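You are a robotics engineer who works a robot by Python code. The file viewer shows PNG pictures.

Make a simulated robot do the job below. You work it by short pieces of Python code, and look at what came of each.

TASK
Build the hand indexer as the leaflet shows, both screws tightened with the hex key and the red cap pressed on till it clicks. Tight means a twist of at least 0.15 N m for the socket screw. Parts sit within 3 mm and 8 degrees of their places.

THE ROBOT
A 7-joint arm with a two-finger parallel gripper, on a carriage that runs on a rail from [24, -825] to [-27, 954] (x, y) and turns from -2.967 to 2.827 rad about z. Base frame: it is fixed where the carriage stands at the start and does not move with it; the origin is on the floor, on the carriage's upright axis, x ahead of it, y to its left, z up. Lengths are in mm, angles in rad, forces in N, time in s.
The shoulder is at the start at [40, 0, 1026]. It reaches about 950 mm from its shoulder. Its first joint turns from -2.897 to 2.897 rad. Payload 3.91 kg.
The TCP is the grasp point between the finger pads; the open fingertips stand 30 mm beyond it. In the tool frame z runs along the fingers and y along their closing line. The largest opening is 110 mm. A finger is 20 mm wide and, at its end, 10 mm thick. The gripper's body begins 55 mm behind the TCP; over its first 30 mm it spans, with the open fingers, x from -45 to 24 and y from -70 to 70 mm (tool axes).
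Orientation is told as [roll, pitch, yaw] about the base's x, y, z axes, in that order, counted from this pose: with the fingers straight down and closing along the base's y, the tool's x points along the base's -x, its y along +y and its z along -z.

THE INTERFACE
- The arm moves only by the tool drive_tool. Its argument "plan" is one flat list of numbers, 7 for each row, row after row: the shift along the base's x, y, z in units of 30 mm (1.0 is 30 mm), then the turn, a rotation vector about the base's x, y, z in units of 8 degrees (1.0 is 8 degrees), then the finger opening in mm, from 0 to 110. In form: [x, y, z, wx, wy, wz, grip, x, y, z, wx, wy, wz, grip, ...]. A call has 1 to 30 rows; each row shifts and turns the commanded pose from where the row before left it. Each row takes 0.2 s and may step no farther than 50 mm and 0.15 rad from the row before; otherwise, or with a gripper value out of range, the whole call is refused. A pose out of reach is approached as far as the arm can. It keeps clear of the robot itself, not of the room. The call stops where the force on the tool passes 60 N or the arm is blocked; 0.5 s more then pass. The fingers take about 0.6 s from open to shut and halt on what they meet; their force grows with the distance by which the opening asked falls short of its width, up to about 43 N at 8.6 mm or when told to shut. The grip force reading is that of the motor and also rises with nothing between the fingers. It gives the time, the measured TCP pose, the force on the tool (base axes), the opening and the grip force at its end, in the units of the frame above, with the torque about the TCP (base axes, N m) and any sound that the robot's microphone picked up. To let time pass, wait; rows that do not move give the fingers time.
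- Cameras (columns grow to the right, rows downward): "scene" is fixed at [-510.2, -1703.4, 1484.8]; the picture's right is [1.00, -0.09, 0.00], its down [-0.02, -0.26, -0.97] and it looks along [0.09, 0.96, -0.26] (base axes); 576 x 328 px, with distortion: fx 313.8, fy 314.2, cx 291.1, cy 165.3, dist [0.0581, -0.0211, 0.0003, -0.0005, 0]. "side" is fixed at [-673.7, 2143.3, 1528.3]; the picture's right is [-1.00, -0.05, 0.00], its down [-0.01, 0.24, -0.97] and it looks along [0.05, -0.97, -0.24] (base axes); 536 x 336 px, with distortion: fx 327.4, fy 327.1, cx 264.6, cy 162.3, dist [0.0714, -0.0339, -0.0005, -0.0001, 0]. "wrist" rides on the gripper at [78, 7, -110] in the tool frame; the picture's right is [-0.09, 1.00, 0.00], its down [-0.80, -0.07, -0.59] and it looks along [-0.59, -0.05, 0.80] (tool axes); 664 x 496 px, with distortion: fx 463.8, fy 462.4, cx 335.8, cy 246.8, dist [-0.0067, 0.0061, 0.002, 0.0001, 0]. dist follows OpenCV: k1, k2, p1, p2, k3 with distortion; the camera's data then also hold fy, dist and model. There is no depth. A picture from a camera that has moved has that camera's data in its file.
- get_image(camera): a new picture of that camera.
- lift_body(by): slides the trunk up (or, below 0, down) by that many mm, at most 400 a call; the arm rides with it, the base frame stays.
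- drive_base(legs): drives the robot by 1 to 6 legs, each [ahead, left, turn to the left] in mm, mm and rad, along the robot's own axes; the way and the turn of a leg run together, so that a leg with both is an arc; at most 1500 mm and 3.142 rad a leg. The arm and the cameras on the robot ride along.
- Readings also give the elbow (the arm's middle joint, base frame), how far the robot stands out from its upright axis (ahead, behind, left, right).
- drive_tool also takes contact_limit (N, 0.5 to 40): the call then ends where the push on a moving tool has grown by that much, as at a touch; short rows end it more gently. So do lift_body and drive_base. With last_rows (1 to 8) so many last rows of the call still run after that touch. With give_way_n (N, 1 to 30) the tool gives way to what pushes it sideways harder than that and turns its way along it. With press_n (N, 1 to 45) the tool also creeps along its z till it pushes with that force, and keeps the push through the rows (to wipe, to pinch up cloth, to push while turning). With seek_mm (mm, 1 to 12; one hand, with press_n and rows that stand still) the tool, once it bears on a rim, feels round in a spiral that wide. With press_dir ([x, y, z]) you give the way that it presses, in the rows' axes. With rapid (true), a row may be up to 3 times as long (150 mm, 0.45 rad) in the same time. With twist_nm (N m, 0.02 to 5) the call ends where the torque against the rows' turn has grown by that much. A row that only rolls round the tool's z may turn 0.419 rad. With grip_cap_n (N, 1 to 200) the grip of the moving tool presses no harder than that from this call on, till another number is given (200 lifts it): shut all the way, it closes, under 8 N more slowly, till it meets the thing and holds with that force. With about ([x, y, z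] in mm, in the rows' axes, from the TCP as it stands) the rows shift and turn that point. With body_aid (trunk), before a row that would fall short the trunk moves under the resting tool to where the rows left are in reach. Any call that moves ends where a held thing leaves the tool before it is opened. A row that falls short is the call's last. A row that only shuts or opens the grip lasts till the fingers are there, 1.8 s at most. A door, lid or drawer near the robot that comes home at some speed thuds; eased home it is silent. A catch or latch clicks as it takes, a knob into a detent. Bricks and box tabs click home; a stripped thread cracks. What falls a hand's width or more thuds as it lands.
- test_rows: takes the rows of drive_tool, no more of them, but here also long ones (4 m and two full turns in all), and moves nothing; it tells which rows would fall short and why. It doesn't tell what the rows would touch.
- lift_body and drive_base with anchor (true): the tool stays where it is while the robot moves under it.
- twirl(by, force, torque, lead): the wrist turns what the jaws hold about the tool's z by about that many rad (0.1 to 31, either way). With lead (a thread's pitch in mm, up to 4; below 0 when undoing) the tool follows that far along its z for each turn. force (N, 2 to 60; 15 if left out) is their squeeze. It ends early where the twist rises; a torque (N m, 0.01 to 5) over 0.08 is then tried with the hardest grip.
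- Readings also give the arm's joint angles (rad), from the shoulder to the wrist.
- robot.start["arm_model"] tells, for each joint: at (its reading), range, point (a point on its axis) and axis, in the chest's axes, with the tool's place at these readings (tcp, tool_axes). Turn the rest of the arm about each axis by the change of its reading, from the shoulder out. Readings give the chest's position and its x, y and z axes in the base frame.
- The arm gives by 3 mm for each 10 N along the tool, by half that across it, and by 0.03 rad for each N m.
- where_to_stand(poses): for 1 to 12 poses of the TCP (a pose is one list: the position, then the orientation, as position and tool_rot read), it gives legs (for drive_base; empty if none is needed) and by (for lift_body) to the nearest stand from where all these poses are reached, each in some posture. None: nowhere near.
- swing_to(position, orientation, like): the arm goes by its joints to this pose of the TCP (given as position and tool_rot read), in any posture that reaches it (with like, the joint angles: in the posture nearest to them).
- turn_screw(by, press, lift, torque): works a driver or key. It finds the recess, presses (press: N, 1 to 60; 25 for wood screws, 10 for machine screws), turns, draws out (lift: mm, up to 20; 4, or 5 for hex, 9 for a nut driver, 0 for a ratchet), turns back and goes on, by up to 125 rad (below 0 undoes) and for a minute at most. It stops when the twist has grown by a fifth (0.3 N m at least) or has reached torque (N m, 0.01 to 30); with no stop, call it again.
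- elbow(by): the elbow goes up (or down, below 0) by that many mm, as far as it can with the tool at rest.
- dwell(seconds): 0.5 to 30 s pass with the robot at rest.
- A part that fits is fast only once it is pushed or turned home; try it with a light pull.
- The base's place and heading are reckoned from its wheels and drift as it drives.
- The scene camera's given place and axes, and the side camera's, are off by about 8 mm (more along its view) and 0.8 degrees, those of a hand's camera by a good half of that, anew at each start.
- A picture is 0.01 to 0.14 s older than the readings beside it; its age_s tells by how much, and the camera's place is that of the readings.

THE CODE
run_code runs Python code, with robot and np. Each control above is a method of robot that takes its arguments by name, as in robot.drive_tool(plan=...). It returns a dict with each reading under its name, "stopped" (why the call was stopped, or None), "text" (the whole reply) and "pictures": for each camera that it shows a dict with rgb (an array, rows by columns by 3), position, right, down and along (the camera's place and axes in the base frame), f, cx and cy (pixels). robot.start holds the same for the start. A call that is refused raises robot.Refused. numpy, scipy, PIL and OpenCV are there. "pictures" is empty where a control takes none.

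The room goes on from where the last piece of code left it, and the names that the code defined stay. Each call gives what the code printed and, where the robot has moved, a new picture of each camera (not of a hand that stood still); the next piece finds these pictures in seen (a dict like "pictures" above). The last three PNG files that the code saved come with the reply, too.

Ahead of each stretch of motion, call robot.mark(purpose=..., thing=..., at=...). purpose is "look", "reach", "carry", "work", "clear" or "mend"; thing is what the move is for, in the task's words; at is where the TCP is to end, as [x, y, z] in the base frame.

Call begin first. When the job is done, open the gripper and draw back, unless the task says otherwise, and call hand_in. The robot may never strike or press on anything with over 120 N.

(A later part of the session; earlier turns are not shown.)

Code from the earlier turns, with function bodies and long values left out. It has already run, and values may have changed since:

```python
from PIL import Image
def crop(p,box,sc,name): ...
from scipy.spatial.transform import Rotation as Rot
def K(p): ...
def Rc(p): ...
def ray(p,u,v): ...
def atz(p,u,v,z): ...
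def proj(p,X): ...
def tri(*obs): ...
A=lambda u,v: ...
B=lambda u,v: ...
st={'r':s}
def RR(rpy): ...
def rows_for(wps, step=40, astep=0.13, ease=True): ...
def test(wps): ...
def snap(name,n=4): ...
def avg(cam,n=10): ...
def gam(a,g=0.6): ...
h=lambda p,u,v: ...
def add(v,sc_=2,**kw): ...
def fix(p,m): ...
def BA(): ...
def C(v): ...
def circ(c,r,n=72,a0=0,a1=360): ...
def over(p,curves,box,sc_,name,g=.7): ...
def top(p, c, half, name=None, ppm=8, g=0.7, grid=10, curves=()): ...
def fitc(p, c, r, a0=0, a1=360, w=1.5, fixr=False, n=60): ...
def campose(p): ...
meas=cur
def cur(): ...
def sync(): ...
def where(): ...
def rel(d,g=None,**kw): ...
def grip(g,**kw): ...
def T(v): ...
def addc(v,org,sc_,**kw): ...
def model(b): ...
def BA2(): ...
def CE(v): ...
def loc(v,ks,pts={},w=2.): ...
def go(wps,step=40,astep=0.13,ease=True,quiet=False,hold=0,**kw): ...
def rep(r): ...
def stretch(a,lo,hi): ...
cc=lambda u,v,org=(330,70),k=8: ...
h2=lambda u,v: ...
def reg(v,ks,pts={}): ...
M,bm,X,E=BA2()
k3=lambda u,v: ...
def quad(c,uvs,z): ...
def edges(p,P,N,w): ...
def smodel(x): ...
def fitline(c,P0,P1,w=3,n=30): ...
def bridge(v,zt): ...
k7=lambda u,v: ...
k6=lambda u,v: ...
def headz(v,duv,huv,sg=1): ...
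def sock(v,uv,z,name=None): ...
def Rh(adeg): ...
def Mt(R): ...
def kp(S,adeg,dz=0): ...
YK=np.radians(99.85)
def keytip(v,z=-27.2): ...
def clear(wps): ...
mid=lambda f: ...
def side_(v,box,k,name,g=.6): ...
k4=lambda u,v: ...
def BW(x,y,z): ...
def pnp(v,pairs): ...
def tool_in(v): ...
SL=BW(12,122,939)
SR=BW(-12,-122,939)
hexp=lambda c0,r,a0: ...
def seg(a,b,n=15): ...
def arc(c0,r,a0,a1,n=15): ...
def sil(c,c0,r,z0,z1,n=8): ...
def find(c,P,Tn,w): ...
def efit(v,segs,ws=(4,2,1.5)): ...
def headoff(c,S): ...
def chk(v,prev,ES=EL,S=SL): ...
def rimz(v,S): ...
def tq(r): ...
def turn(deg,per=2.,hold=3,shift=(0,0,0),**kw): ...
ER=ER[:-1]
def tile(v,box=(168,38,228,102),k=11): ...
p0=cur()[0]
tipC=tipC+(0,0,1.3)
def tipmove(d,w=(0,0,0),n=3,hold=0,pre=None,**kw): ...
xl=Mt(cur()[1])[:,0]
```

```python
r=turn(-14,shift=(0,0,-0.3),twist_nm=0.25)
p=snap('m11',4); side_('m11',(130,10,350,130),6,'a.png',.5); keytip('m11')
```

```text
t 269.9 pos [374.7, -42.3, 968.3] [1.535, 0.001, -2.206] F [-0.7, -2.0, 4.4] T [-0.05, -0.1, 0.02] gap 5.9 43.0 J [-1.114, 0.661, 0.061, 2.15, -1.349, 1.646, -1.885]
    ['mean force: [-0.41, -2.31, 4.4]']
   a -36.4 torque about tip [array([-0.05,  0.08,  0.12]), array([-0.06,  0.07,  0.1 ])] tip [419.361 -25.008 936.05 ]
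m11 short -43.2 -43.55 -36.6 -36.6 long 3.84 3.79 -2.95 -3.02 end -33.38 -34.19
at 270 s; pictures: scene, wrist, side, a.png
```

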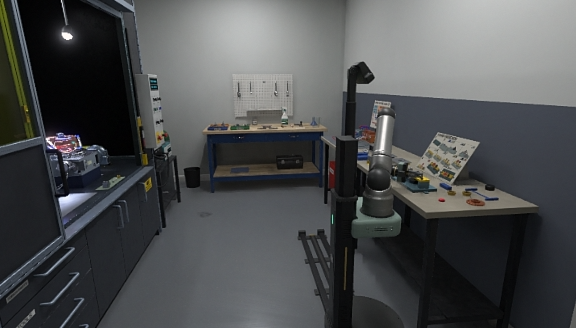

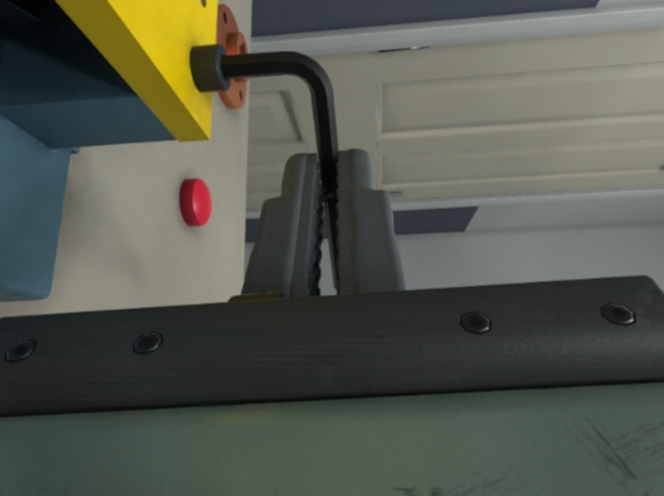

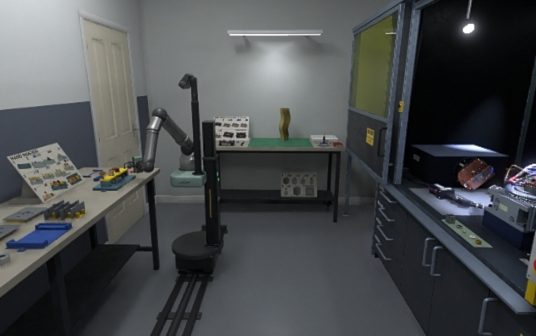

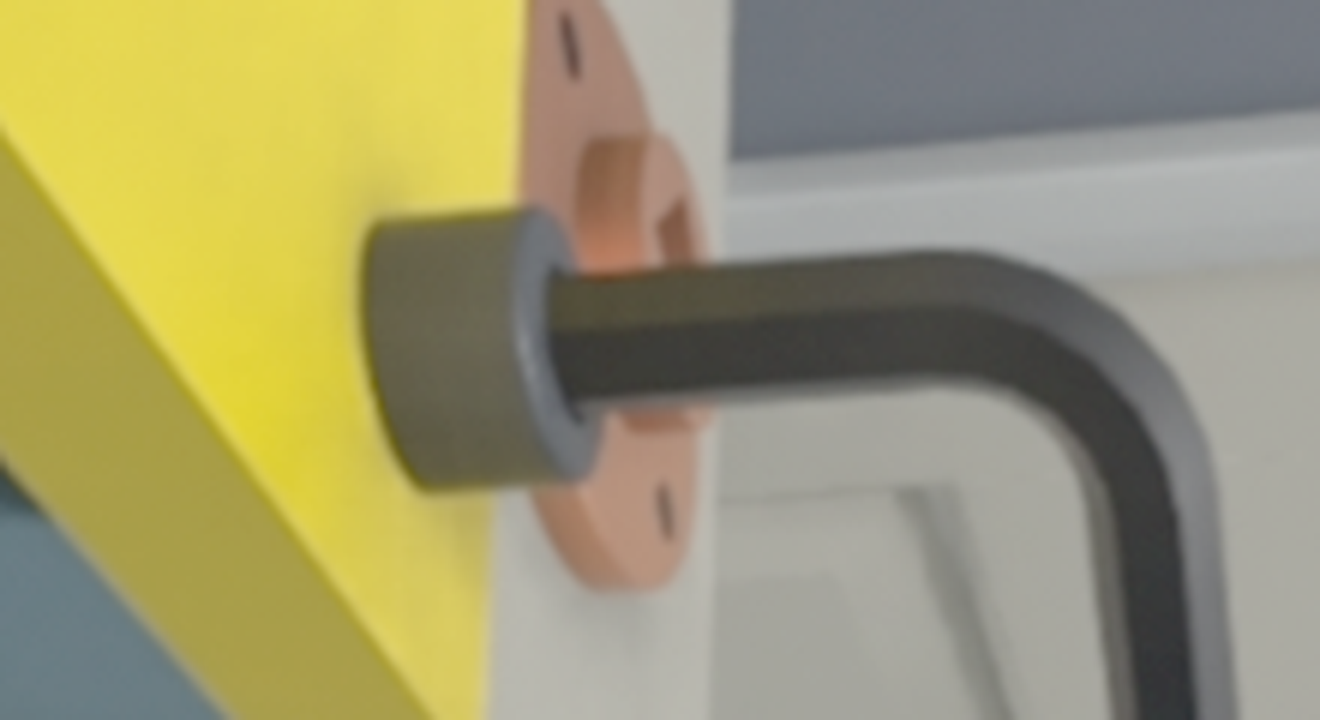

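```python
r=turn(-16,twist_nm=0.25)
p=snap('m12',4); side_('m12',(130,10,350,130),6,'a.png',.5); keytip('m12')
sd=avg('side',6);crop(gam(sd['rgb']),(70,150,150,200),14,'b.png')
```

```text
t 273.4 pos [372.5, -31.1, 967.0] [1.543, -0.001, -2.488] F [1.2, -5.0, 4.6] T [-0.17, -0.03, 0.14] gap 6.0 42.7 J [-1.094, 0.749, 0.052, 1.936, -1.131, 1.782, -1.969]
    ['mean force: [1.38, -5.05, 4.5]']
   a -52.5 torque about tip [array([-0.02,  0.23,  0.39]), array([-0.02,  0.23,  0.38])] tip [420.092 -27.021 935.014]
m12 short -42.57 -42.9 -36.16 -36.14 long 3.73 3.75 -3.22 -3.06 end -32.22 -33.52
at 273 s; pictures: scene, wrist, side, a.png, b.png
```

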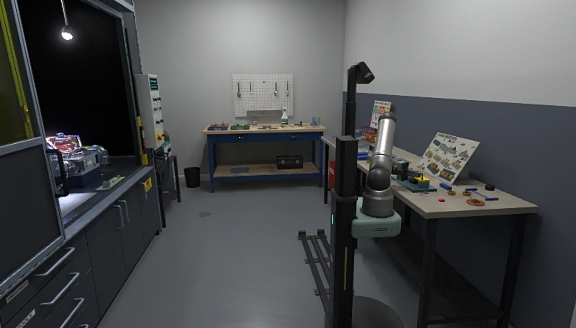

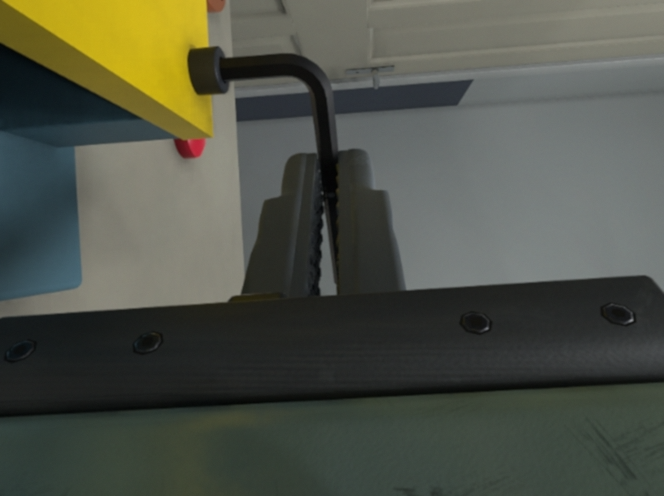

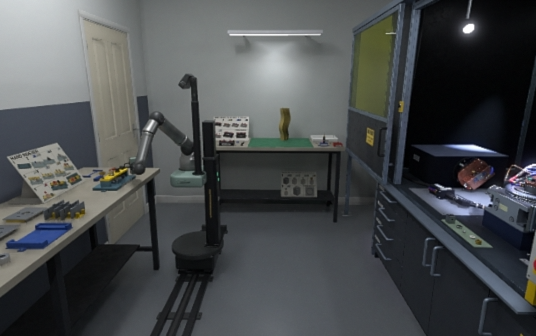

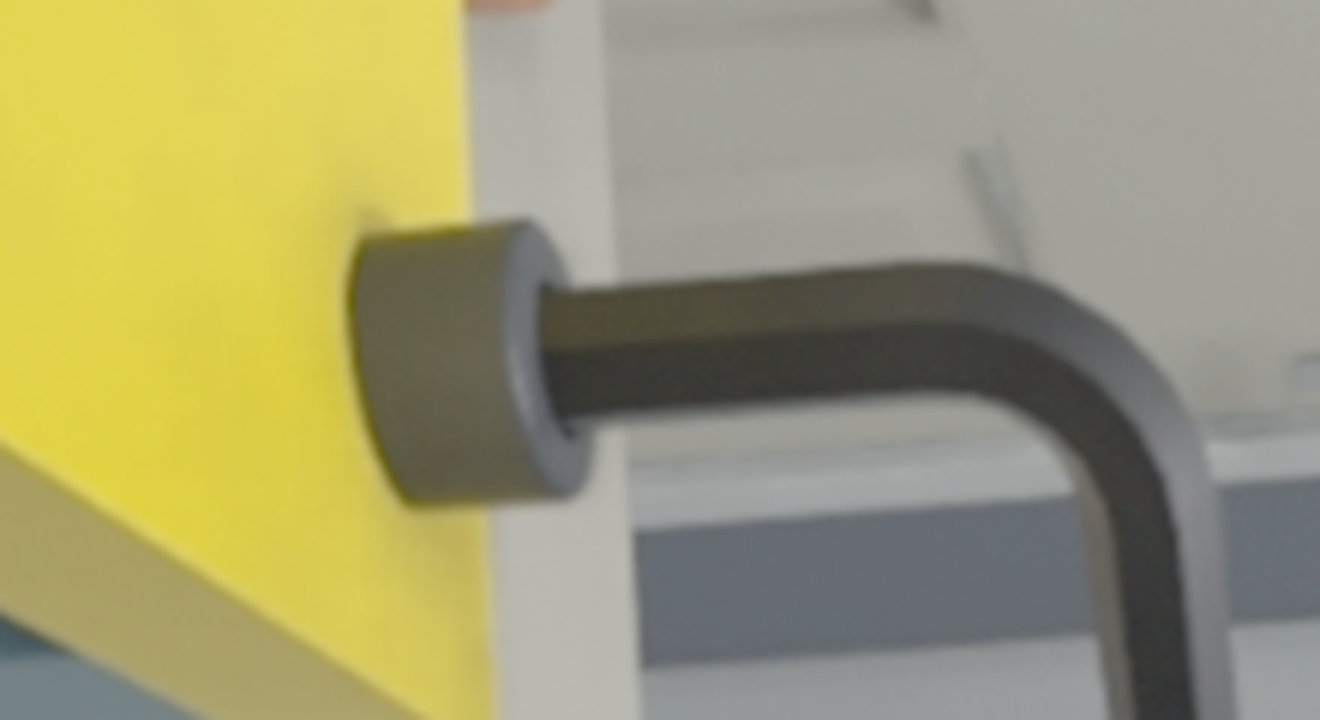

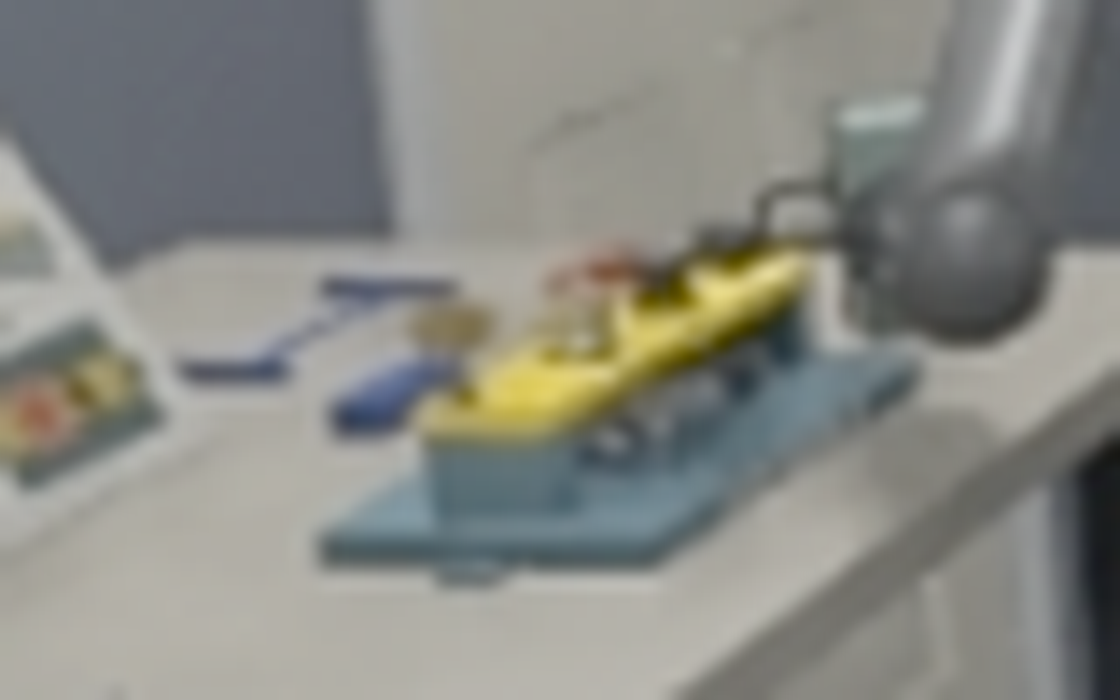

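```python
robot.mark(purpose='clear',thing='hex key out of the right screw',at=list(cur()[0]+(0,0,20)))
r=turn(2.4,per=1.3,shift=(0,0,1),hold=1)
rel((0,0,16),step=3,ease=False,contact_limit=11)
p=snap('m13',6); side_('m13',(130,10,400,230),5,'a.png',.5); keytip('m13')
```

```text
t 274.2 pos [372.6, -32.2, 968.3] [1.532, 0.0, -2.452] F [2.7, -0.9, 0.6] T [0.01, -0.08, -0.06] gap 5.9 42.9 J [-1.096, 0.731, 0.058, 1.965, -1.154, 1.758, -1.958]
   a -50.5 torque about tip [array([ 0.04,  0.04, -0.  ]), array([ 0.04,  0.04, -0.  ])] tip [419.907 -26.659 935.992]
t 275.8 pos [372.0, -31.5, 984.4] [1.53, -0.001, -2.449] F [0.3, -0.1, 0.4] T [0.02, 0.01, 0.03] gap 5.9 43.2 J [-1.096, 0.693, 0.061, 1.972, -1.157, 1.77, -1.988]
   meas [369.9 -31.9 985.1] [ 1.53   0.002 -2.449] cmd [372.3 -32.5 984.8] [ 1.533  0.001 -2.453]
m13 short -42.9 -43.32 -36.36 -36.85 long 3.72 3.72 -3.1 -3.08 end -32.13 -32.02
at 276 s; pictures: scene, wrist, side, a.png
```

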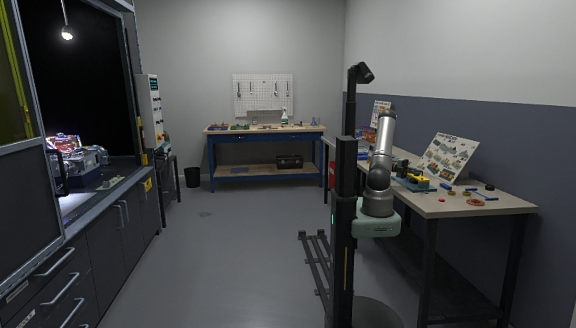

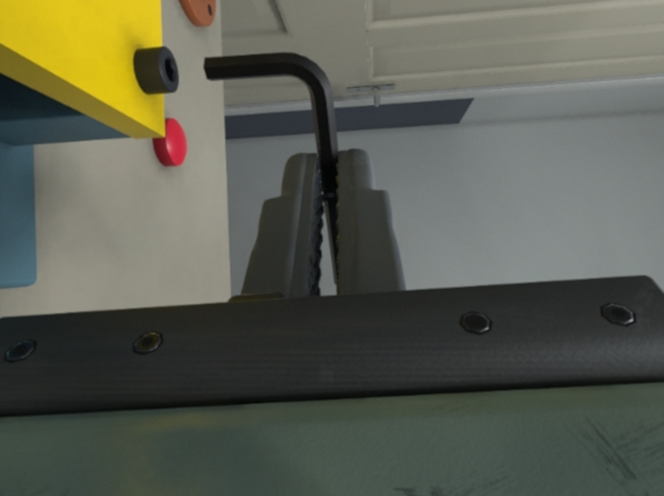

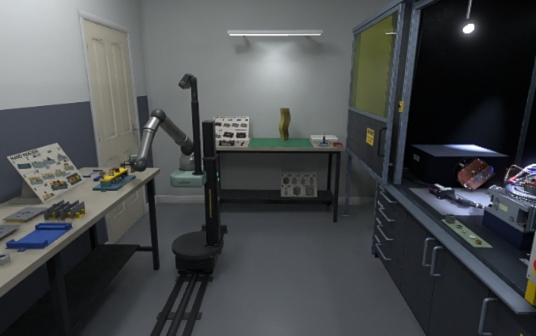

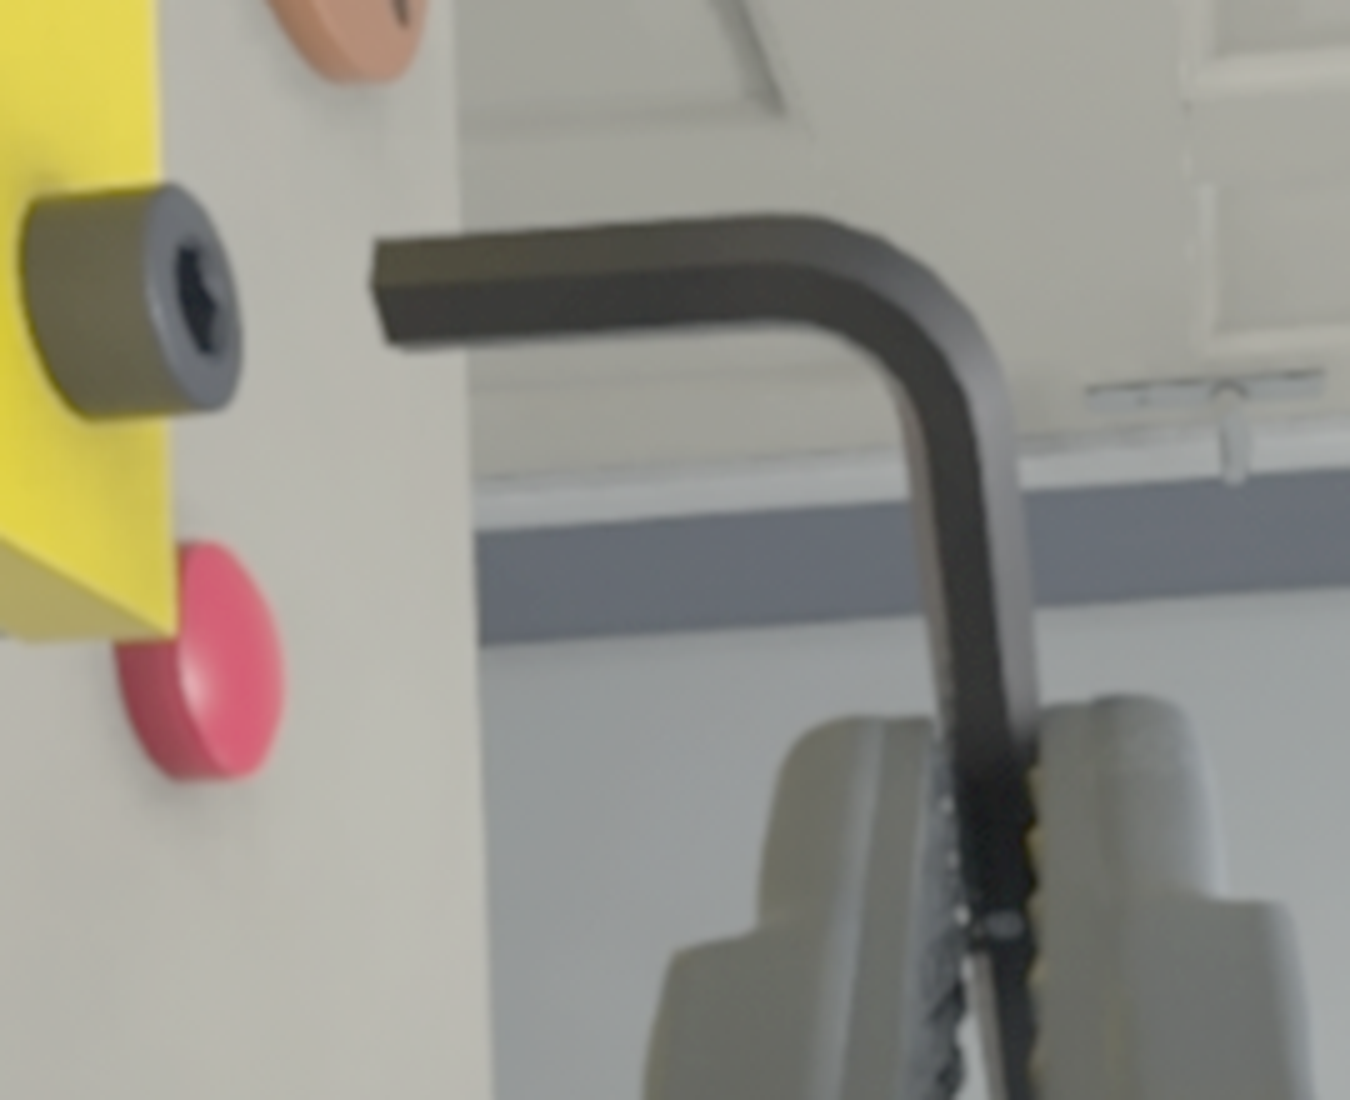

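```python
c=C('y1')
kb=fitc(c,atz(c,*h2(905,505),860),24,150,260,w=5);print('knob base',kb)
print(robot.where_to_stand(poses=[[float(kb[0][0]),float(kb[0][1]),896,0,-0.25,0],[579,259,890,0,0,1.743]])['text'])
robot.mark(purpose='carry',thing='hex key',at=[580,258.5,891])
go([(cur()[0]+(-5,15,50),Rh(-42),None)],step=25)
r=robot.drive_base(legs=[[-5,265,0]]); st['r']=r; rep(r); sync(); where(); print(r['robot x, y, heading'])
Rn=cur()[1]; Rk=RR((0,0,YK)); wv=(Rk*Rn.inv()).as_rotvec(); mid=lambda f:Rot.from_rotvec(wv*f)*Rn
WB=[((425,245,1048),mid(.25),0),((530,252,1025),mid(.8),0),((572,257,955),Rk,0),((580,258.5,903),Rk,0)]
print(np.degrees(np.linalg.norm(wv)),len(rows_for(WB,30,.125)[0]));clear(WB); test(WB)
```

```text
knob base (array([826.433, -43.384, 860.   ]), np.float64(22.35), 0.02)
legs: None
by: None
t 277.3 pos [365.4, -16.1, 1035.5] [1.572, -0.002, -2.296] F [-0.3, 0.1, -0.3] T [-0.01, 0.03, -0.02] gap 5.9 42.6 J [-1.134, 0.576, 0.075, 2.03, -1.278, 1.784, -2.072]
   meas [ 365.9  -16.6 1035.9] [ 1.571 -0.004 -2.299] cmd [ 367.3  -17.5 1034.8] [ 1.571 -0.    -2.304]
t 279.3 pos [358.1, 260.0, 1035.7] [1.572, -0.002, -2.295] F [0.5, 0.0, -0.5] T [-0.01, 0.02, 0.03] gap 5.9 43.3 J [-1.133, 0.576, 0.075, 2.03, -1.278, 1.784, -2.072]
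   meas [ 357.2  259.7 1036.5] [ 1.571 -0.004 -2.293] cmd [ 357.6  259.9 1036.1] [ 1.571 -0.003 -2.294]
[2.4, -25.4, 0.008]
144.48463249823416 27
min leaf, bridge, hubs, bench [30. 63. 79. 13.]
every row is in reach
at 279 s; pictures: scene, wrist, side
```

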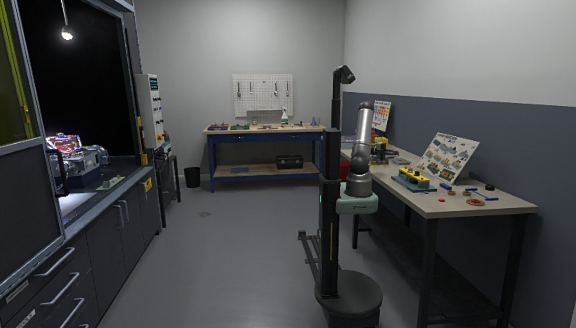

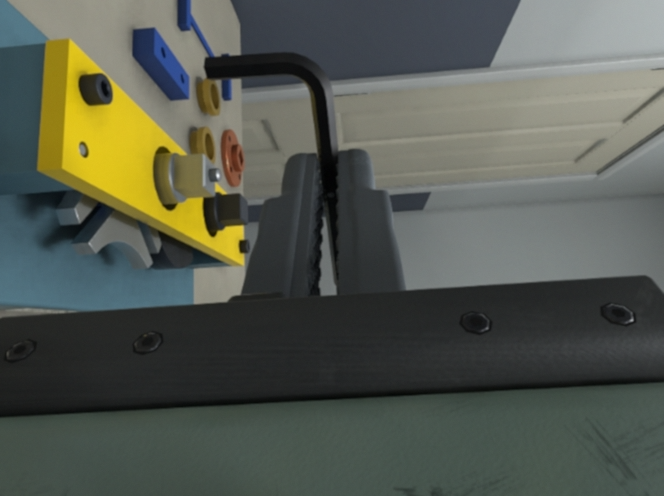

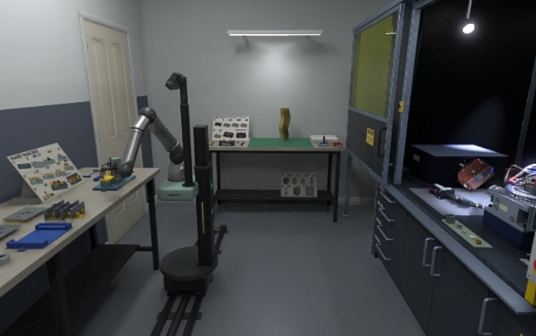

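```python
go(WB,step=30,astep=.125)
rel((0,0,-12.5),step=3,ease=False,contact_limit=3)
robot.mark(purpose='clear',thing='hex key',at=[580,258.5,930])
grip(26)
p=snap('n1',4); c=C('n1')
L1=fitline(c,[584.5,250,863],[587,232,863],w=3);print(L1)
for pitch in(-.3,-.4,-.5,-.6):
    print(pitch,end=' ');test([((580,258,980),None,60),((640,-60,1000),(0,0,0),60),((826+20*np.sin(pitch),-43,960),(0,pitch,0),60),((826+20*np.sin(pitch),-43,893),None,60)])
```

```text
t 285.8 pos [580.8, 257.8, 901.6] [-0.001, 0.004, 1.743] F [-1.3, -0.7, -0.2] T [0.01, 0.0, 0.01] gap 5.9 43.0 J [-0.469, 0.764, 0.017, 1.391, -0.019, 0.986, -1.239]
   meas [580.8 257.6 902.9] [0.    0.005 1.741] cmd [580.  258.5 903. ] [ 0.    -0.     1.743]
t 287.1 pos [580.0, 258.4, 896.1] [-0.002, 0.004, 1.744] F [-0.1, -0.1, 0.5] T [0.04, -0.01, 0.01] gap 5.9 42.8 J [-0.468, 0.773, 0.017, 1.395, -0.021, 0.974, -1.239]
    ["stopped in row 4: the force on the tool changed by as much as was asked; the commanded pose now lies on the row's line, as far along as the tool got"]
   meas [579.6 258.8 895.7] [0.    0.005 1.743] cmd [580.  258.5 896. ] [ 0.    -0.     1.743]
t 288.4 pos [579.8, 258.6, 895.8] [-0.002, 0.004, 1.744] F [-0.2, 0.6, -0.6] T [-0.01, -0.04, 0.02] gap 25.8 0.1 J [-0.469, 0.771, 0.019, 1.398, -0.021, 0.972, -1.239]
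    ['mean force: [0.02, -0.04, 0.18]']
   meas [579.9 259.2 897. ] [-0.001  0.003  1.742] cmd [580.  258.5 896. ] [ 0.    -0.     1.743]
(array([581.999, 249.653, 863.   ]), array([585.575, 231.804, 863.   ]))
-0.3 every row is in reach
-0.4 every row is in reach
-0.5 every row is in reach
-0.6 every row is in reach
at 288 s; pictures: scene, wrist, side
```

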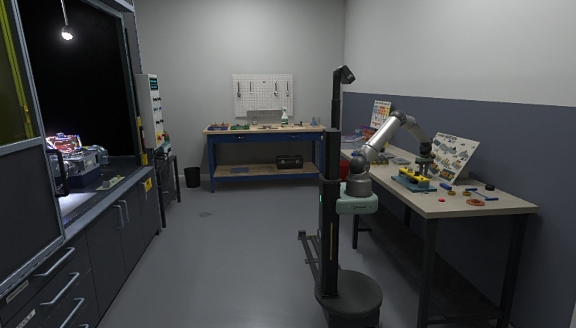

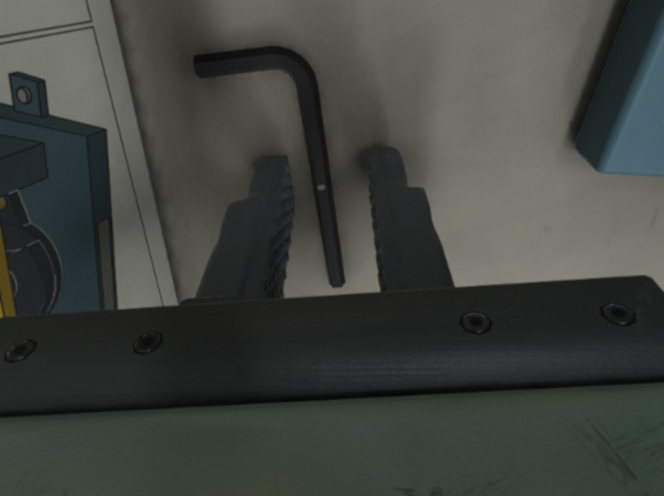

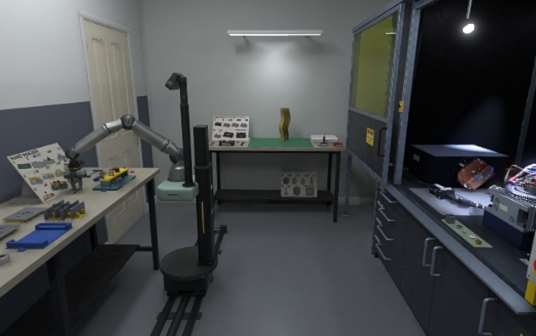

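```python
c=C('y0')
for z in(874,876): print(fitc(c,atz(c,*h2(277,139),z),23,-100,60,w=2),fitc(c,atz(c,*h2(277,139),z),15.3,w=2),fitc(CE('v1'),[560,-99,z],15.3,w=2),fitc(CE('v1'),[636,-119,z],15.3,w=2))
robot.mark(purpose='reach',thing='first brass bush',at=[559.5,-99,900])
go([((580,258.5,935),None,40),((565,200,990),(0,0,1.3),64),((555,-40,985),(0,0,.2),64),((559.5,-99,950),(0,0,.028),64),((559.5,-99,920),None,64)],step=35,astep=.14)
p=snap('u1',6); c=C('u1')
for z in(874,876): print(fitc(c,[559.5,-99,z],23,-50,50,w=3,fixr=True),fitc(c,[559.5,-99,z],15.3,w=3))
crop(gam(p['rgb'],.7),(130,0,530,310),3,'a.png')
```

```text
(array([558.652, -99.841, 874.   ]), np.float64(23.14), 0.05) (array([558.77 , -99.928, 874.   ]), np.float64(15.44), 0.04) (array([559.945, -99.986, 874.   ]), np.float64(15.37), 0.08) (array([ 635.629, -119.262,  874.   ]), np.float64(15.36), 0.1)
(array([558.146, -98.979, 876.   ]), np.float64(22.95), 0.05) (array([558.26 , -99.063, 876.   ]), np.float64(15.31), 0.04) (array([558.797, -99.366, 876.   ]), np.float64(15.3), 0.09) (array([ 634.109, -118.548,  876.   ]), np.float64(15.29), 0.09)
t 292.4 pos [561.0, -101.8, 921.4] [0.001, -0.002, 0.031] F [-0.6, 0.3, 0.1] T [0.01, -0.01, 0.01] gap 63.6 0.0 J [-0.148, 0.574, -0.394, 1.744, 0.274, 0.878, -0.387]
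   meas [ 562.2 -100.6  921.7] [ 0.    -0.001  0.033] cmd [559.5 -99.  920. ] [0.    0.    0.028]
(array([561.254, -99.535, 874.   ]), 23, 0.06) (array([560.749, -99.446, 874.   ]), np.float64(15.76), 0.05)
(array([560.012, -99.456, 876.   ]), 23, 0.06) (array([559.824, -99.379, 876.   ]), np.float64(15.56), 0.05)
at 292 s; pictures: scene, wrist, side, a.png
```

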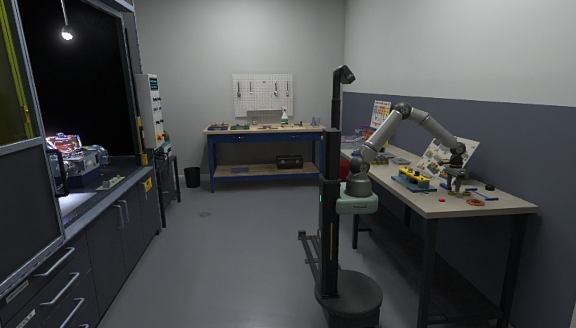

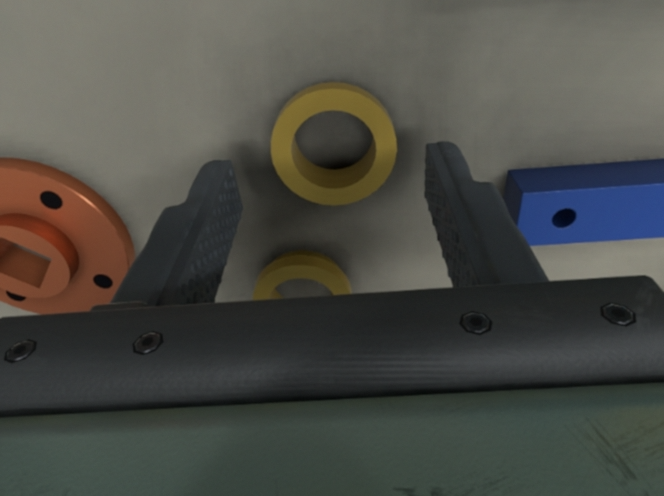

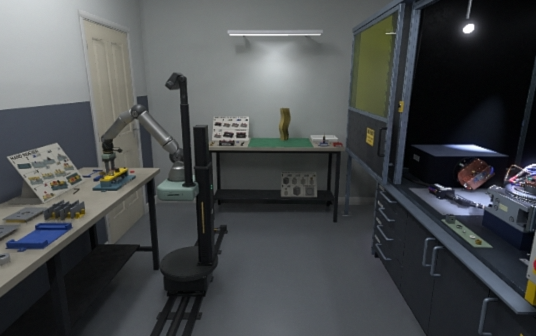

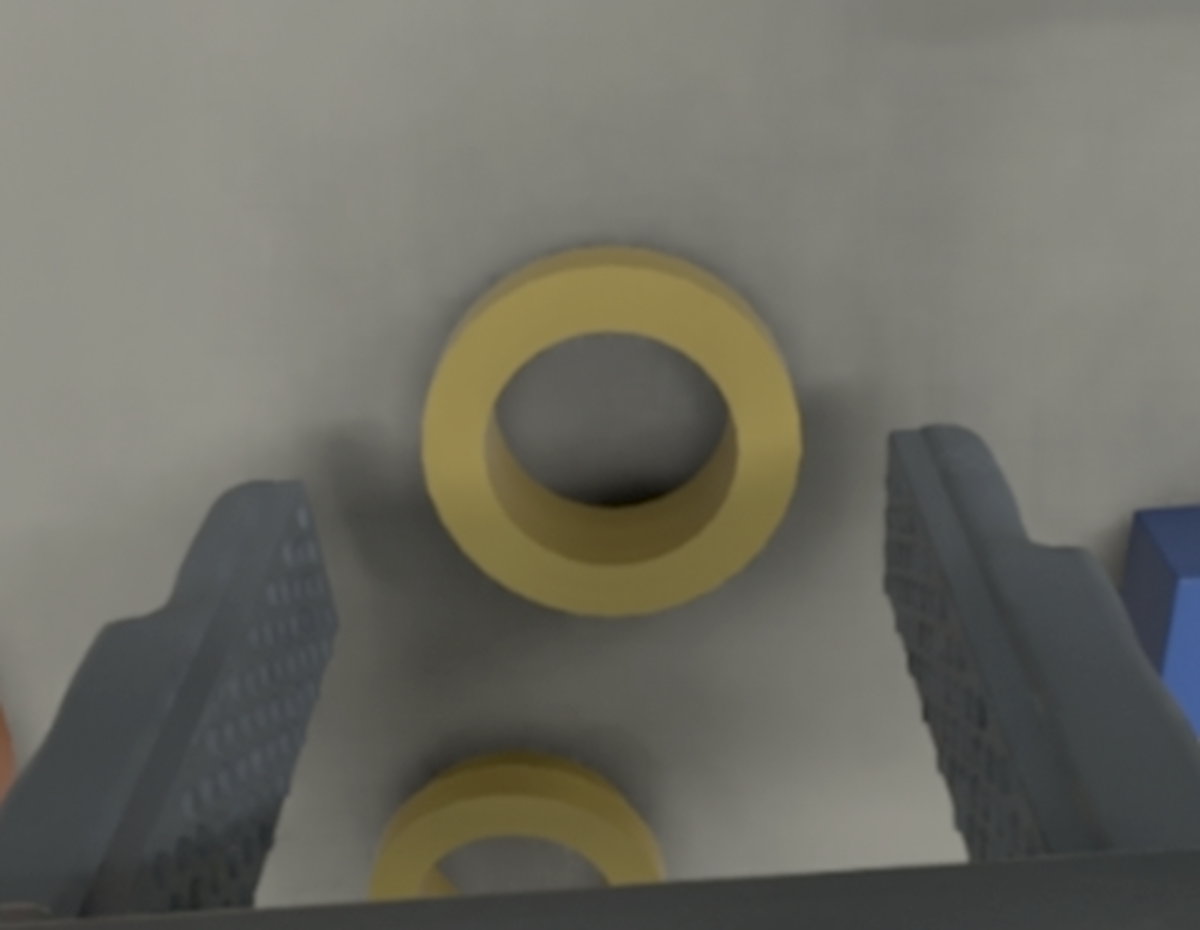

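```python
zt=877.5
a=fitc(c,[559.5,-99.3,zt],15.4,w=1.5);print(a,fitc(c,a[0],23,-100,100,w=1))
for t in(6,8): print(t,fitc(c,a[0]-(0,0,t),23,150,210,w=1.2,fixr=True))
for t in(16,18): print(t,fitc(c,a[0]-(0,0,t),15.4,-40,40,w=1.5,fixr=True))
d=a[0]-meas()[0]
rel((d[0],d[1],-19.5),56,step=8,contact_limit=5); grip(40)
p=snap('u2',4)
robot.mark(purpose='carry',thing='first brass bush',at=[426.7,137.2,961])
p0=cur()[0]
go([(p0+(0,0,45),None,None),((520,-30,1030),None,None),((440,120,1035),None,None),((426.5,137.5,1018),None,None)],step=35)
p=snap('u3',6); crop(gam(p['rgb'],.7),(0,0,664,330),2,'a.png')
```

```text
(array([559.135, -99.323, 877.5  ]), np.float64(15.41), 0.04) (array([559.143, -99.333, 877.5  ]), np.float64(22.96), 0.04)
6 (array([558.911, -99.249, 871.5  ]), 23, 0.04)
8 (array([559.504, -99.311, 869.5  ]), 23, 0.04)
16 (array([559.094, -99.36 , 861.5  ]), 15.4, 0.04)
18 (array([560.127, -99.426, 859.5  ]), 15.4, 0.04)
t 293.7 pos [557.6, -98.6, 900.7] [0.001, 0.0, 0.031] F [-0.3, -0.1, 0.6] T [-0.01, 0.03, 0.02] gap 55.4 0.1 J [-0.145, 0.593, -0.382, 1.773, 0.286, 0.829, -0.394]
   meas [557.6 -98.4 902.6] [-0.001 -0.001  0.031] cmd [556.5 -97.7 900.5] [0.    0.    0.028]
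t 294.3 pos [557.6, -98.6, 900.7] [-0.001, 0.0, 0.031] F [-1.8, 0.5, -0.9] T [-0.01, -0.03, -0.01] gap 44.9 22.3 J [-0.145, 0.593, -0.382, 1.772, 0.286, 0.829, -0.394]
    ['mean force: [0.44, -0.12, -0.1]']
   meas [557.6 -98.4 902.6] [-0.001 -0.001  0.031] cmd [556.5 -97.7 900.5] [0.    0.    0.028]
t 297.4 pos [429.1, 137.5, 1018.8] [-0.001, -0.002, 0.031] F [-0.3, 0.1, -0.9] T [0.04, 0.01, 0.03] gap 44.9 21.7 J [-0.641, 0.176, -0.271, 1.998, 0.056, 0.972, 0.321]
   meas [ 427.6  136.6 1018.2] [ 0.    -0.002  0.031] cmd [ 426.5  137.5 1018. ] [0.    0.    0.028]
at 297 s; pictures: scene, wrist, side, a.png
```

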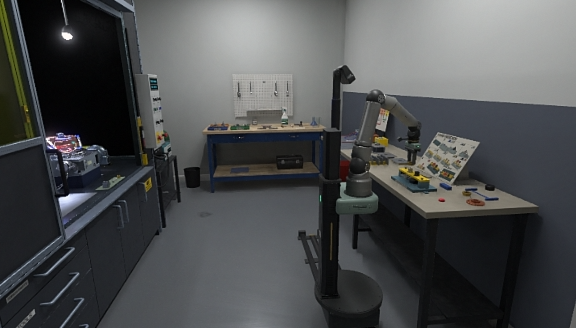

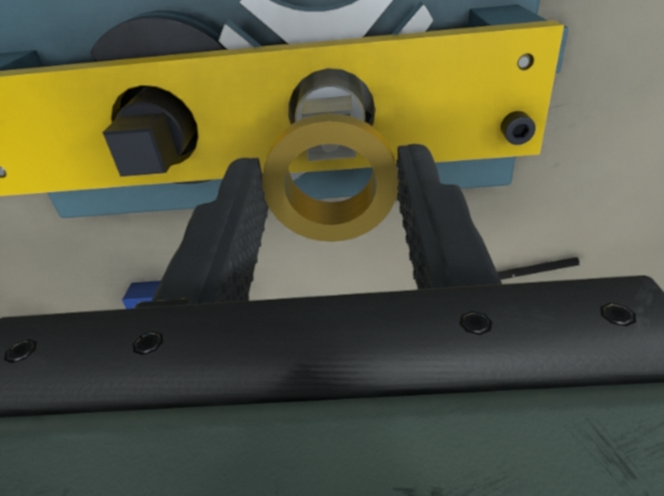

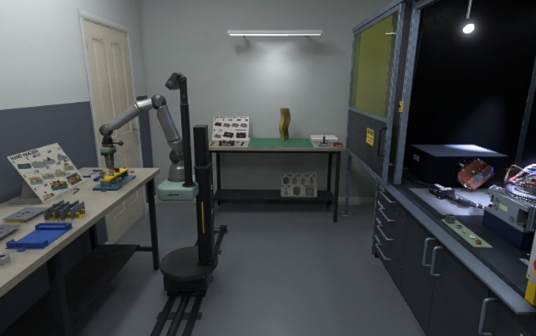

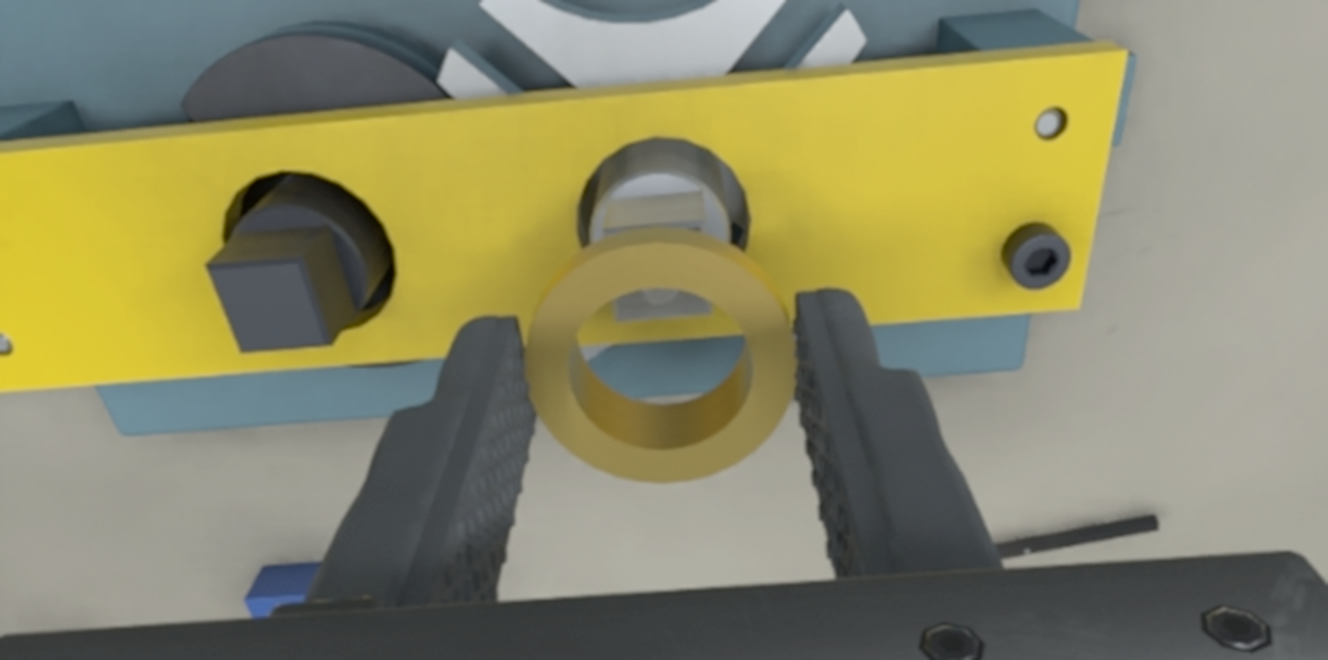

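```python
def topsegs(y0,y1,far,holes,end=None):
    S=[seg(BW(-28,y0,931),BW(-28,y1,931),30)]+[seg(BW(28,a,931),BW(28,b,931),15) for a,b in far]+[arc(BW(0,y,931),18.9,a,b,20) for y,a,b in holes]
    if end: S.append(seg(BW(-26,134*end,931),BW(26,134*end,931),15)); S.append(arc(BW(-15*end,122*end,931),3.25,0,340,12))
    return S
c=pnp('u3',[(BW(-28,134,931),h2(1127,51)),(BW(28,134,931),h2(1080,309)),(BW(-15,122,931),h2(1050,123)),(SL,h2(1040,261))])
c=efit('u3',topsegs(-100,130,[(-120,-70),(95,130)],[(40,90,270),(-40,70,240)],1))
def bush(v):
    c=CE(v);tp,Rt=tool_in(v);o=[]
    for dz in(-24,-25):
        a=fitc(c,tp+(0,0,dz),15.4,w=2.5);b=fitc(c,a[0],23,-60,60,w=1,fixr=True);o.append(np.r_[a[0],a[1]]);print(a,b)
    o=np.array(o);t=(15.41-o[0,3])/(o[1,3]-o[0,3]);B=o[0,:3]+t*(o[1,:3]-o[0,:3]);print('tcp',tp,'bush top',B);return B
B=bush('u3'); HL=BW(0,40,931);HR=BW(0,-40,931);print(HL-B)
```

```text
u3 e [-0.425  2.259  0.409] [-2.845 -5.798 -4.054] res [-1.3 -0.7 -2.   0.2  1.   0.   2.3  0.5]
u3 e [-0.659  1.163  0.942] [-2.187 -3.07  -2.54 ] [0.14, -0.01, -0.24, 0.37, 0.18, -0.42, -0.16]
(array([428.768, 137.311, 993.419]), np.float64(15.33), 0.05) (array([428.404, 137.291, 993.419]), 23, 0.05)
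(array([429.332, 137.255, 992.419]), np.float64(15.44), 0.04) (array([429.154, 137.238, 992.419]), 23, 0.04)
tcp [ 428.413  137.349 1017.419] bush top [429.178 137.27  992.692]
[ -2.507   0.028 -61.692]
at 297 s; pictures: none, as the robot has not moved
```

```python
p0=cur()[0]
go([(p0+(-2.4,0,-9),None,None),(p0+(-2.4,0,-33),None,None)],step=8,ease=False,contact_limit=5)
snap('u4',6);E['u4']=E['u3'].copy();c=efit('u4',topsegs(-70,130,[(-110,-80),(100,130)],[(-40,70,200)],1),(8,4,2,1.5));B=bush('u4');print(HL-B)
```

```text
t 299.1 pos [425.4, 137.4, 986.1] [-0.001, 0.0, 0.031] F [-0.4, 0.0, -0.8] T [-0.01, 0.02, -0.01] gap 44.9 22.3 J [-0.688, 0.22, -0.323, 2.049, 0.087, 0.887, 0.295]
   meas [425.8 137.1 986.3] [-0.003  0.001  0.031] cmd [424.1 137.5 985. ] [0.    0.    0.028]
u4 e [0.239 0.259 1.474] [-1.68   0.489 -1.031] [0.13, -0.02, -0.23, -0.0, -0.24, -0.11]
(array([426.03 , 137.412, 960.975]), np.float64(15.25), 0.04) (array([425.702, 137.359, 960.975]), 23, 0.05)
(array([426.577, 137.36 , 959.975]), np.float64(15.37), 0.04) (array([426.45 , 137.306, 959.975]), 23, 0.05)
tcp [425.784 137.439 984.975] bush top [426.759 137.343 959.642]
[ -0.088  -0.045 -28.642]
at 299 s; pictures: scene, wrist, side
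```

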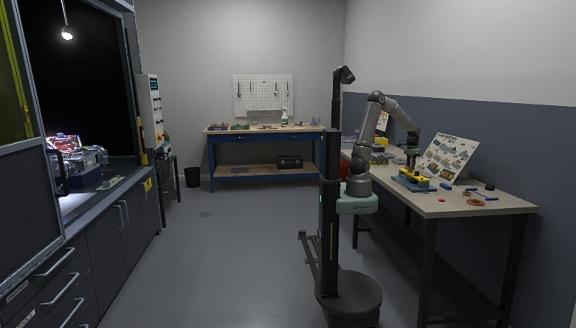

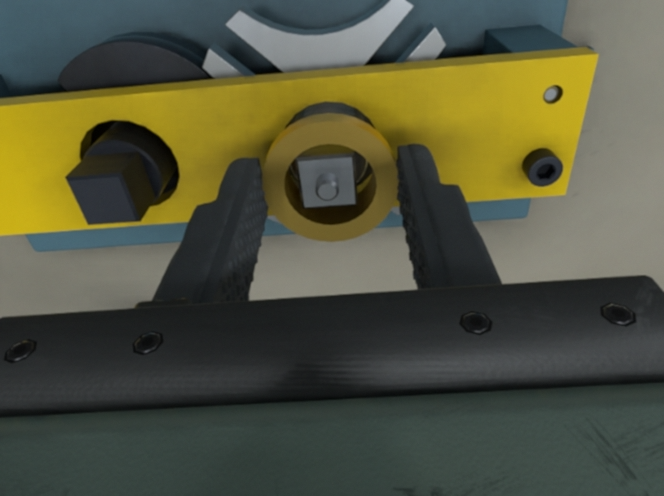

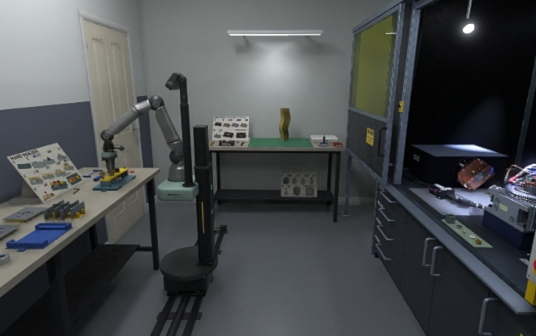

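```python
rel((-0.1,-0.1,-26),step=4,ease=False,contact_limit=9)
snap('u5',6);E['u5']=E['u4'].copy();c=efit('u5',topsegs(-60,130,[(-100,-80),(100,130)],[(-40,70,200)],1),(8,4,2,1.5));B=bush('u5');print(HL-B)
```

```text
t 301.4 pos [424.9, 137.5, 963.4] [-0.001, 0.0, 0.031] F [-0.2, -0.3, 0.1] T [-0.06, 0.0, 0.02] gap 44.9 22.3 J [-0.677, 0.255, -0.314, 2.075, 0.105, 0.826, 0.279]
    ["stopped in row 7: the force on the tool changed by as much as was asked; the commanded pose now lies on the row's line, as far along as the tool got"]
   meas [424.9 138.7 963.2] [-0.    -0.001  0.033] cmd [424.  137.4 963.5] [0.    0.    0.028]
u5 e [-0.528 -1.644  0.68 ] [-2.196 -1.525 -0.409] [0.12, -0.0, -0.12, 0.07, -0.22, -0.35]
(array([425.764, 137.052, 938.722]), np.float64(14.98), 0.13) (array([425.944, 136.836, 938.722]), 23, 0.2)
(array([426.327, 137.   , 937.722]), np.float64(15.1), 0.12) (array([426.732, 136.766, 937.722]), 23, 0.21)
tcp [425.714 136.825 962.722] bush top [427.783 136.865 935.138]
[-1.111  0.434 -4.138]
at 301 s; pictures: scene, wrist, side
```

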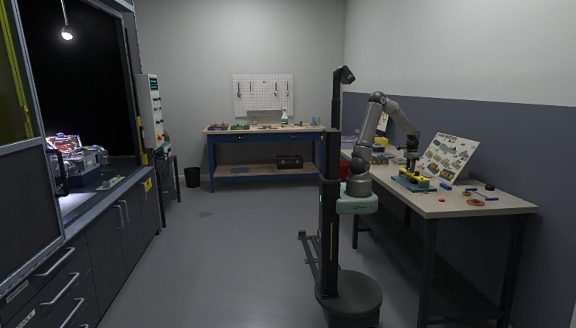

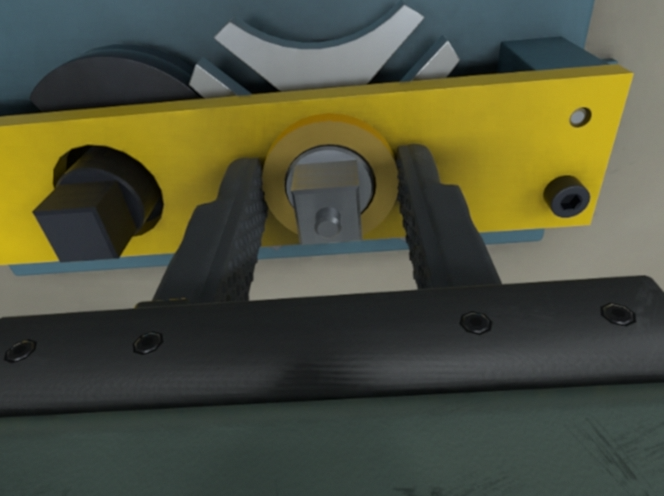

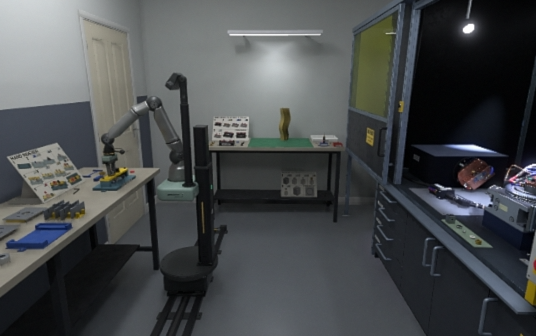

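```python
robot.mark(purpose='clear',thing='first brass bush',at=[424,137.4,1010])
grip(62)
robot.mark(purpose='reach',thing='second brass bush',at=[635,-119,901])
go([((424,137.4,1008),None,None),((470,85,1020),None,None),((620,-105,965),None,None),((633,-117.5,920),None,None)],step=35)
p=snap('x1',6); c=C('x1')
a=fitc(c,[634.5,-119,877],15.4,w=3.5);print(a,fitc(c,a[0],23,-100,100,w=1))
d=a[0]-meas()[0];print(d); assert abs(a[1]-15.4)<.3 and np.linalg.norm(d[:2])<5
rel((d[0],d[1],d[2]+24.8),56,step=8,contact_limit=5); grip(40)
robot.mark(purpose='carry',thing='second brass bush',at=[429,57.4,962])
p0=cur()[0]
go([(p0+(0,0,45),None,None),((570,-65,1025),None,None),((445,42,1032),None,None),((426.6,57.6,1014),None,None)],step=35)
p=snap('x2',6); crop(gam(p['rgb'],.7),(0,0,664,330),2,'a.png')
```

```text
t 301.9 pos [424.8, 137.6, 963.3] [-0.001, 0.0, 0.033] F [0.0, 0.2, -0.1] T [0.04, 0.02, 0.0] gap 61.9 0.1 J [-0.677, 0.255, -0.314, 2.075, 0.105, 0.826, 0.279]
    ['mean force: [0.08, -0.2, 0.33]']
   meas [424.9 138.8 963.2] [-0.001 -0.001  0.033] cmd [424.  137.4 963.5] [0.    0.    0.028]
t 305.8 pos [633.5, -119.1, 920.0] [-0.001, 0.0, 0.031] F [0.3, -0.1, -0.4] T [-0.02, 0.0, -0.01] gap 61.9 0.0 J [-0.075, 0.742, -0.368, 1.435, 0.288, 1.019, -0.377]
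   meas [ 633.1 -118.7  920.3] [-0.002 -0.     0.032] cmd [ 633.  -117.5  920. ] [0.    0.    0.028]
(array([ 632.561, -118.737,  877.   ]), np.float64(15.36), 0.05) (array([ 632.461, -118.781,  877.   ]), np.float64(22.9), 0.05)
[ -0.586  -0.003 -43.298]
t 307.3 pos [634.4, -116.6, 900.7] [-0.001, 0.0, 0.031] F [0.1, 0.2, -0.3] T [0.02, -0.03, 0.0] gap 55.9 0.0 J [-0.072, 0.766, -0.358, 1.449, 0.295, 0.979, -0.38]
   meas [ 634.1 -116.8  900.3] [-0.     0.     0.031] cmd [ 632.4 -117.5  901.5] [0.    0.    0.028]
t 307.8 pos [634.5, -116.3, 900.9] [0.001, 0.0, 0.031] F [-0.4, -0.4, 1.0] T [0.01, 0.0, -0.02] gap 45.3 22.4 J [-0.072, 0.766, -0.358, 1.449, 0.295, 0.981, -0.38]
    ['mean force: [0.33, 0.18, 0.19]']
   meas [ 634.2 -116.5  900.5] [0.001 0.    0.031] cmd [ 632.4 -117.5  901.5] [0.    0.    0.028]
t 310.9 pos [426.1, 57.0, 1014.4] [-0.001, 0.0, 0.031] F [0.0, 0.2, -0.7] T [0.0, -0.02, -0.01] gap 45.3 23.2 J [-0.506, 0.119, -0.319, 2.082, 0.044, 0.946, 0.141]
   meas [ 425.9   56.9 1014.3] [-0.002 -0.002  0.034] cmd [ 426.6   57.6 1014. ] [0.    0.    0.028]
at 311 s; pictures: scene, wrist, side, a.png
```

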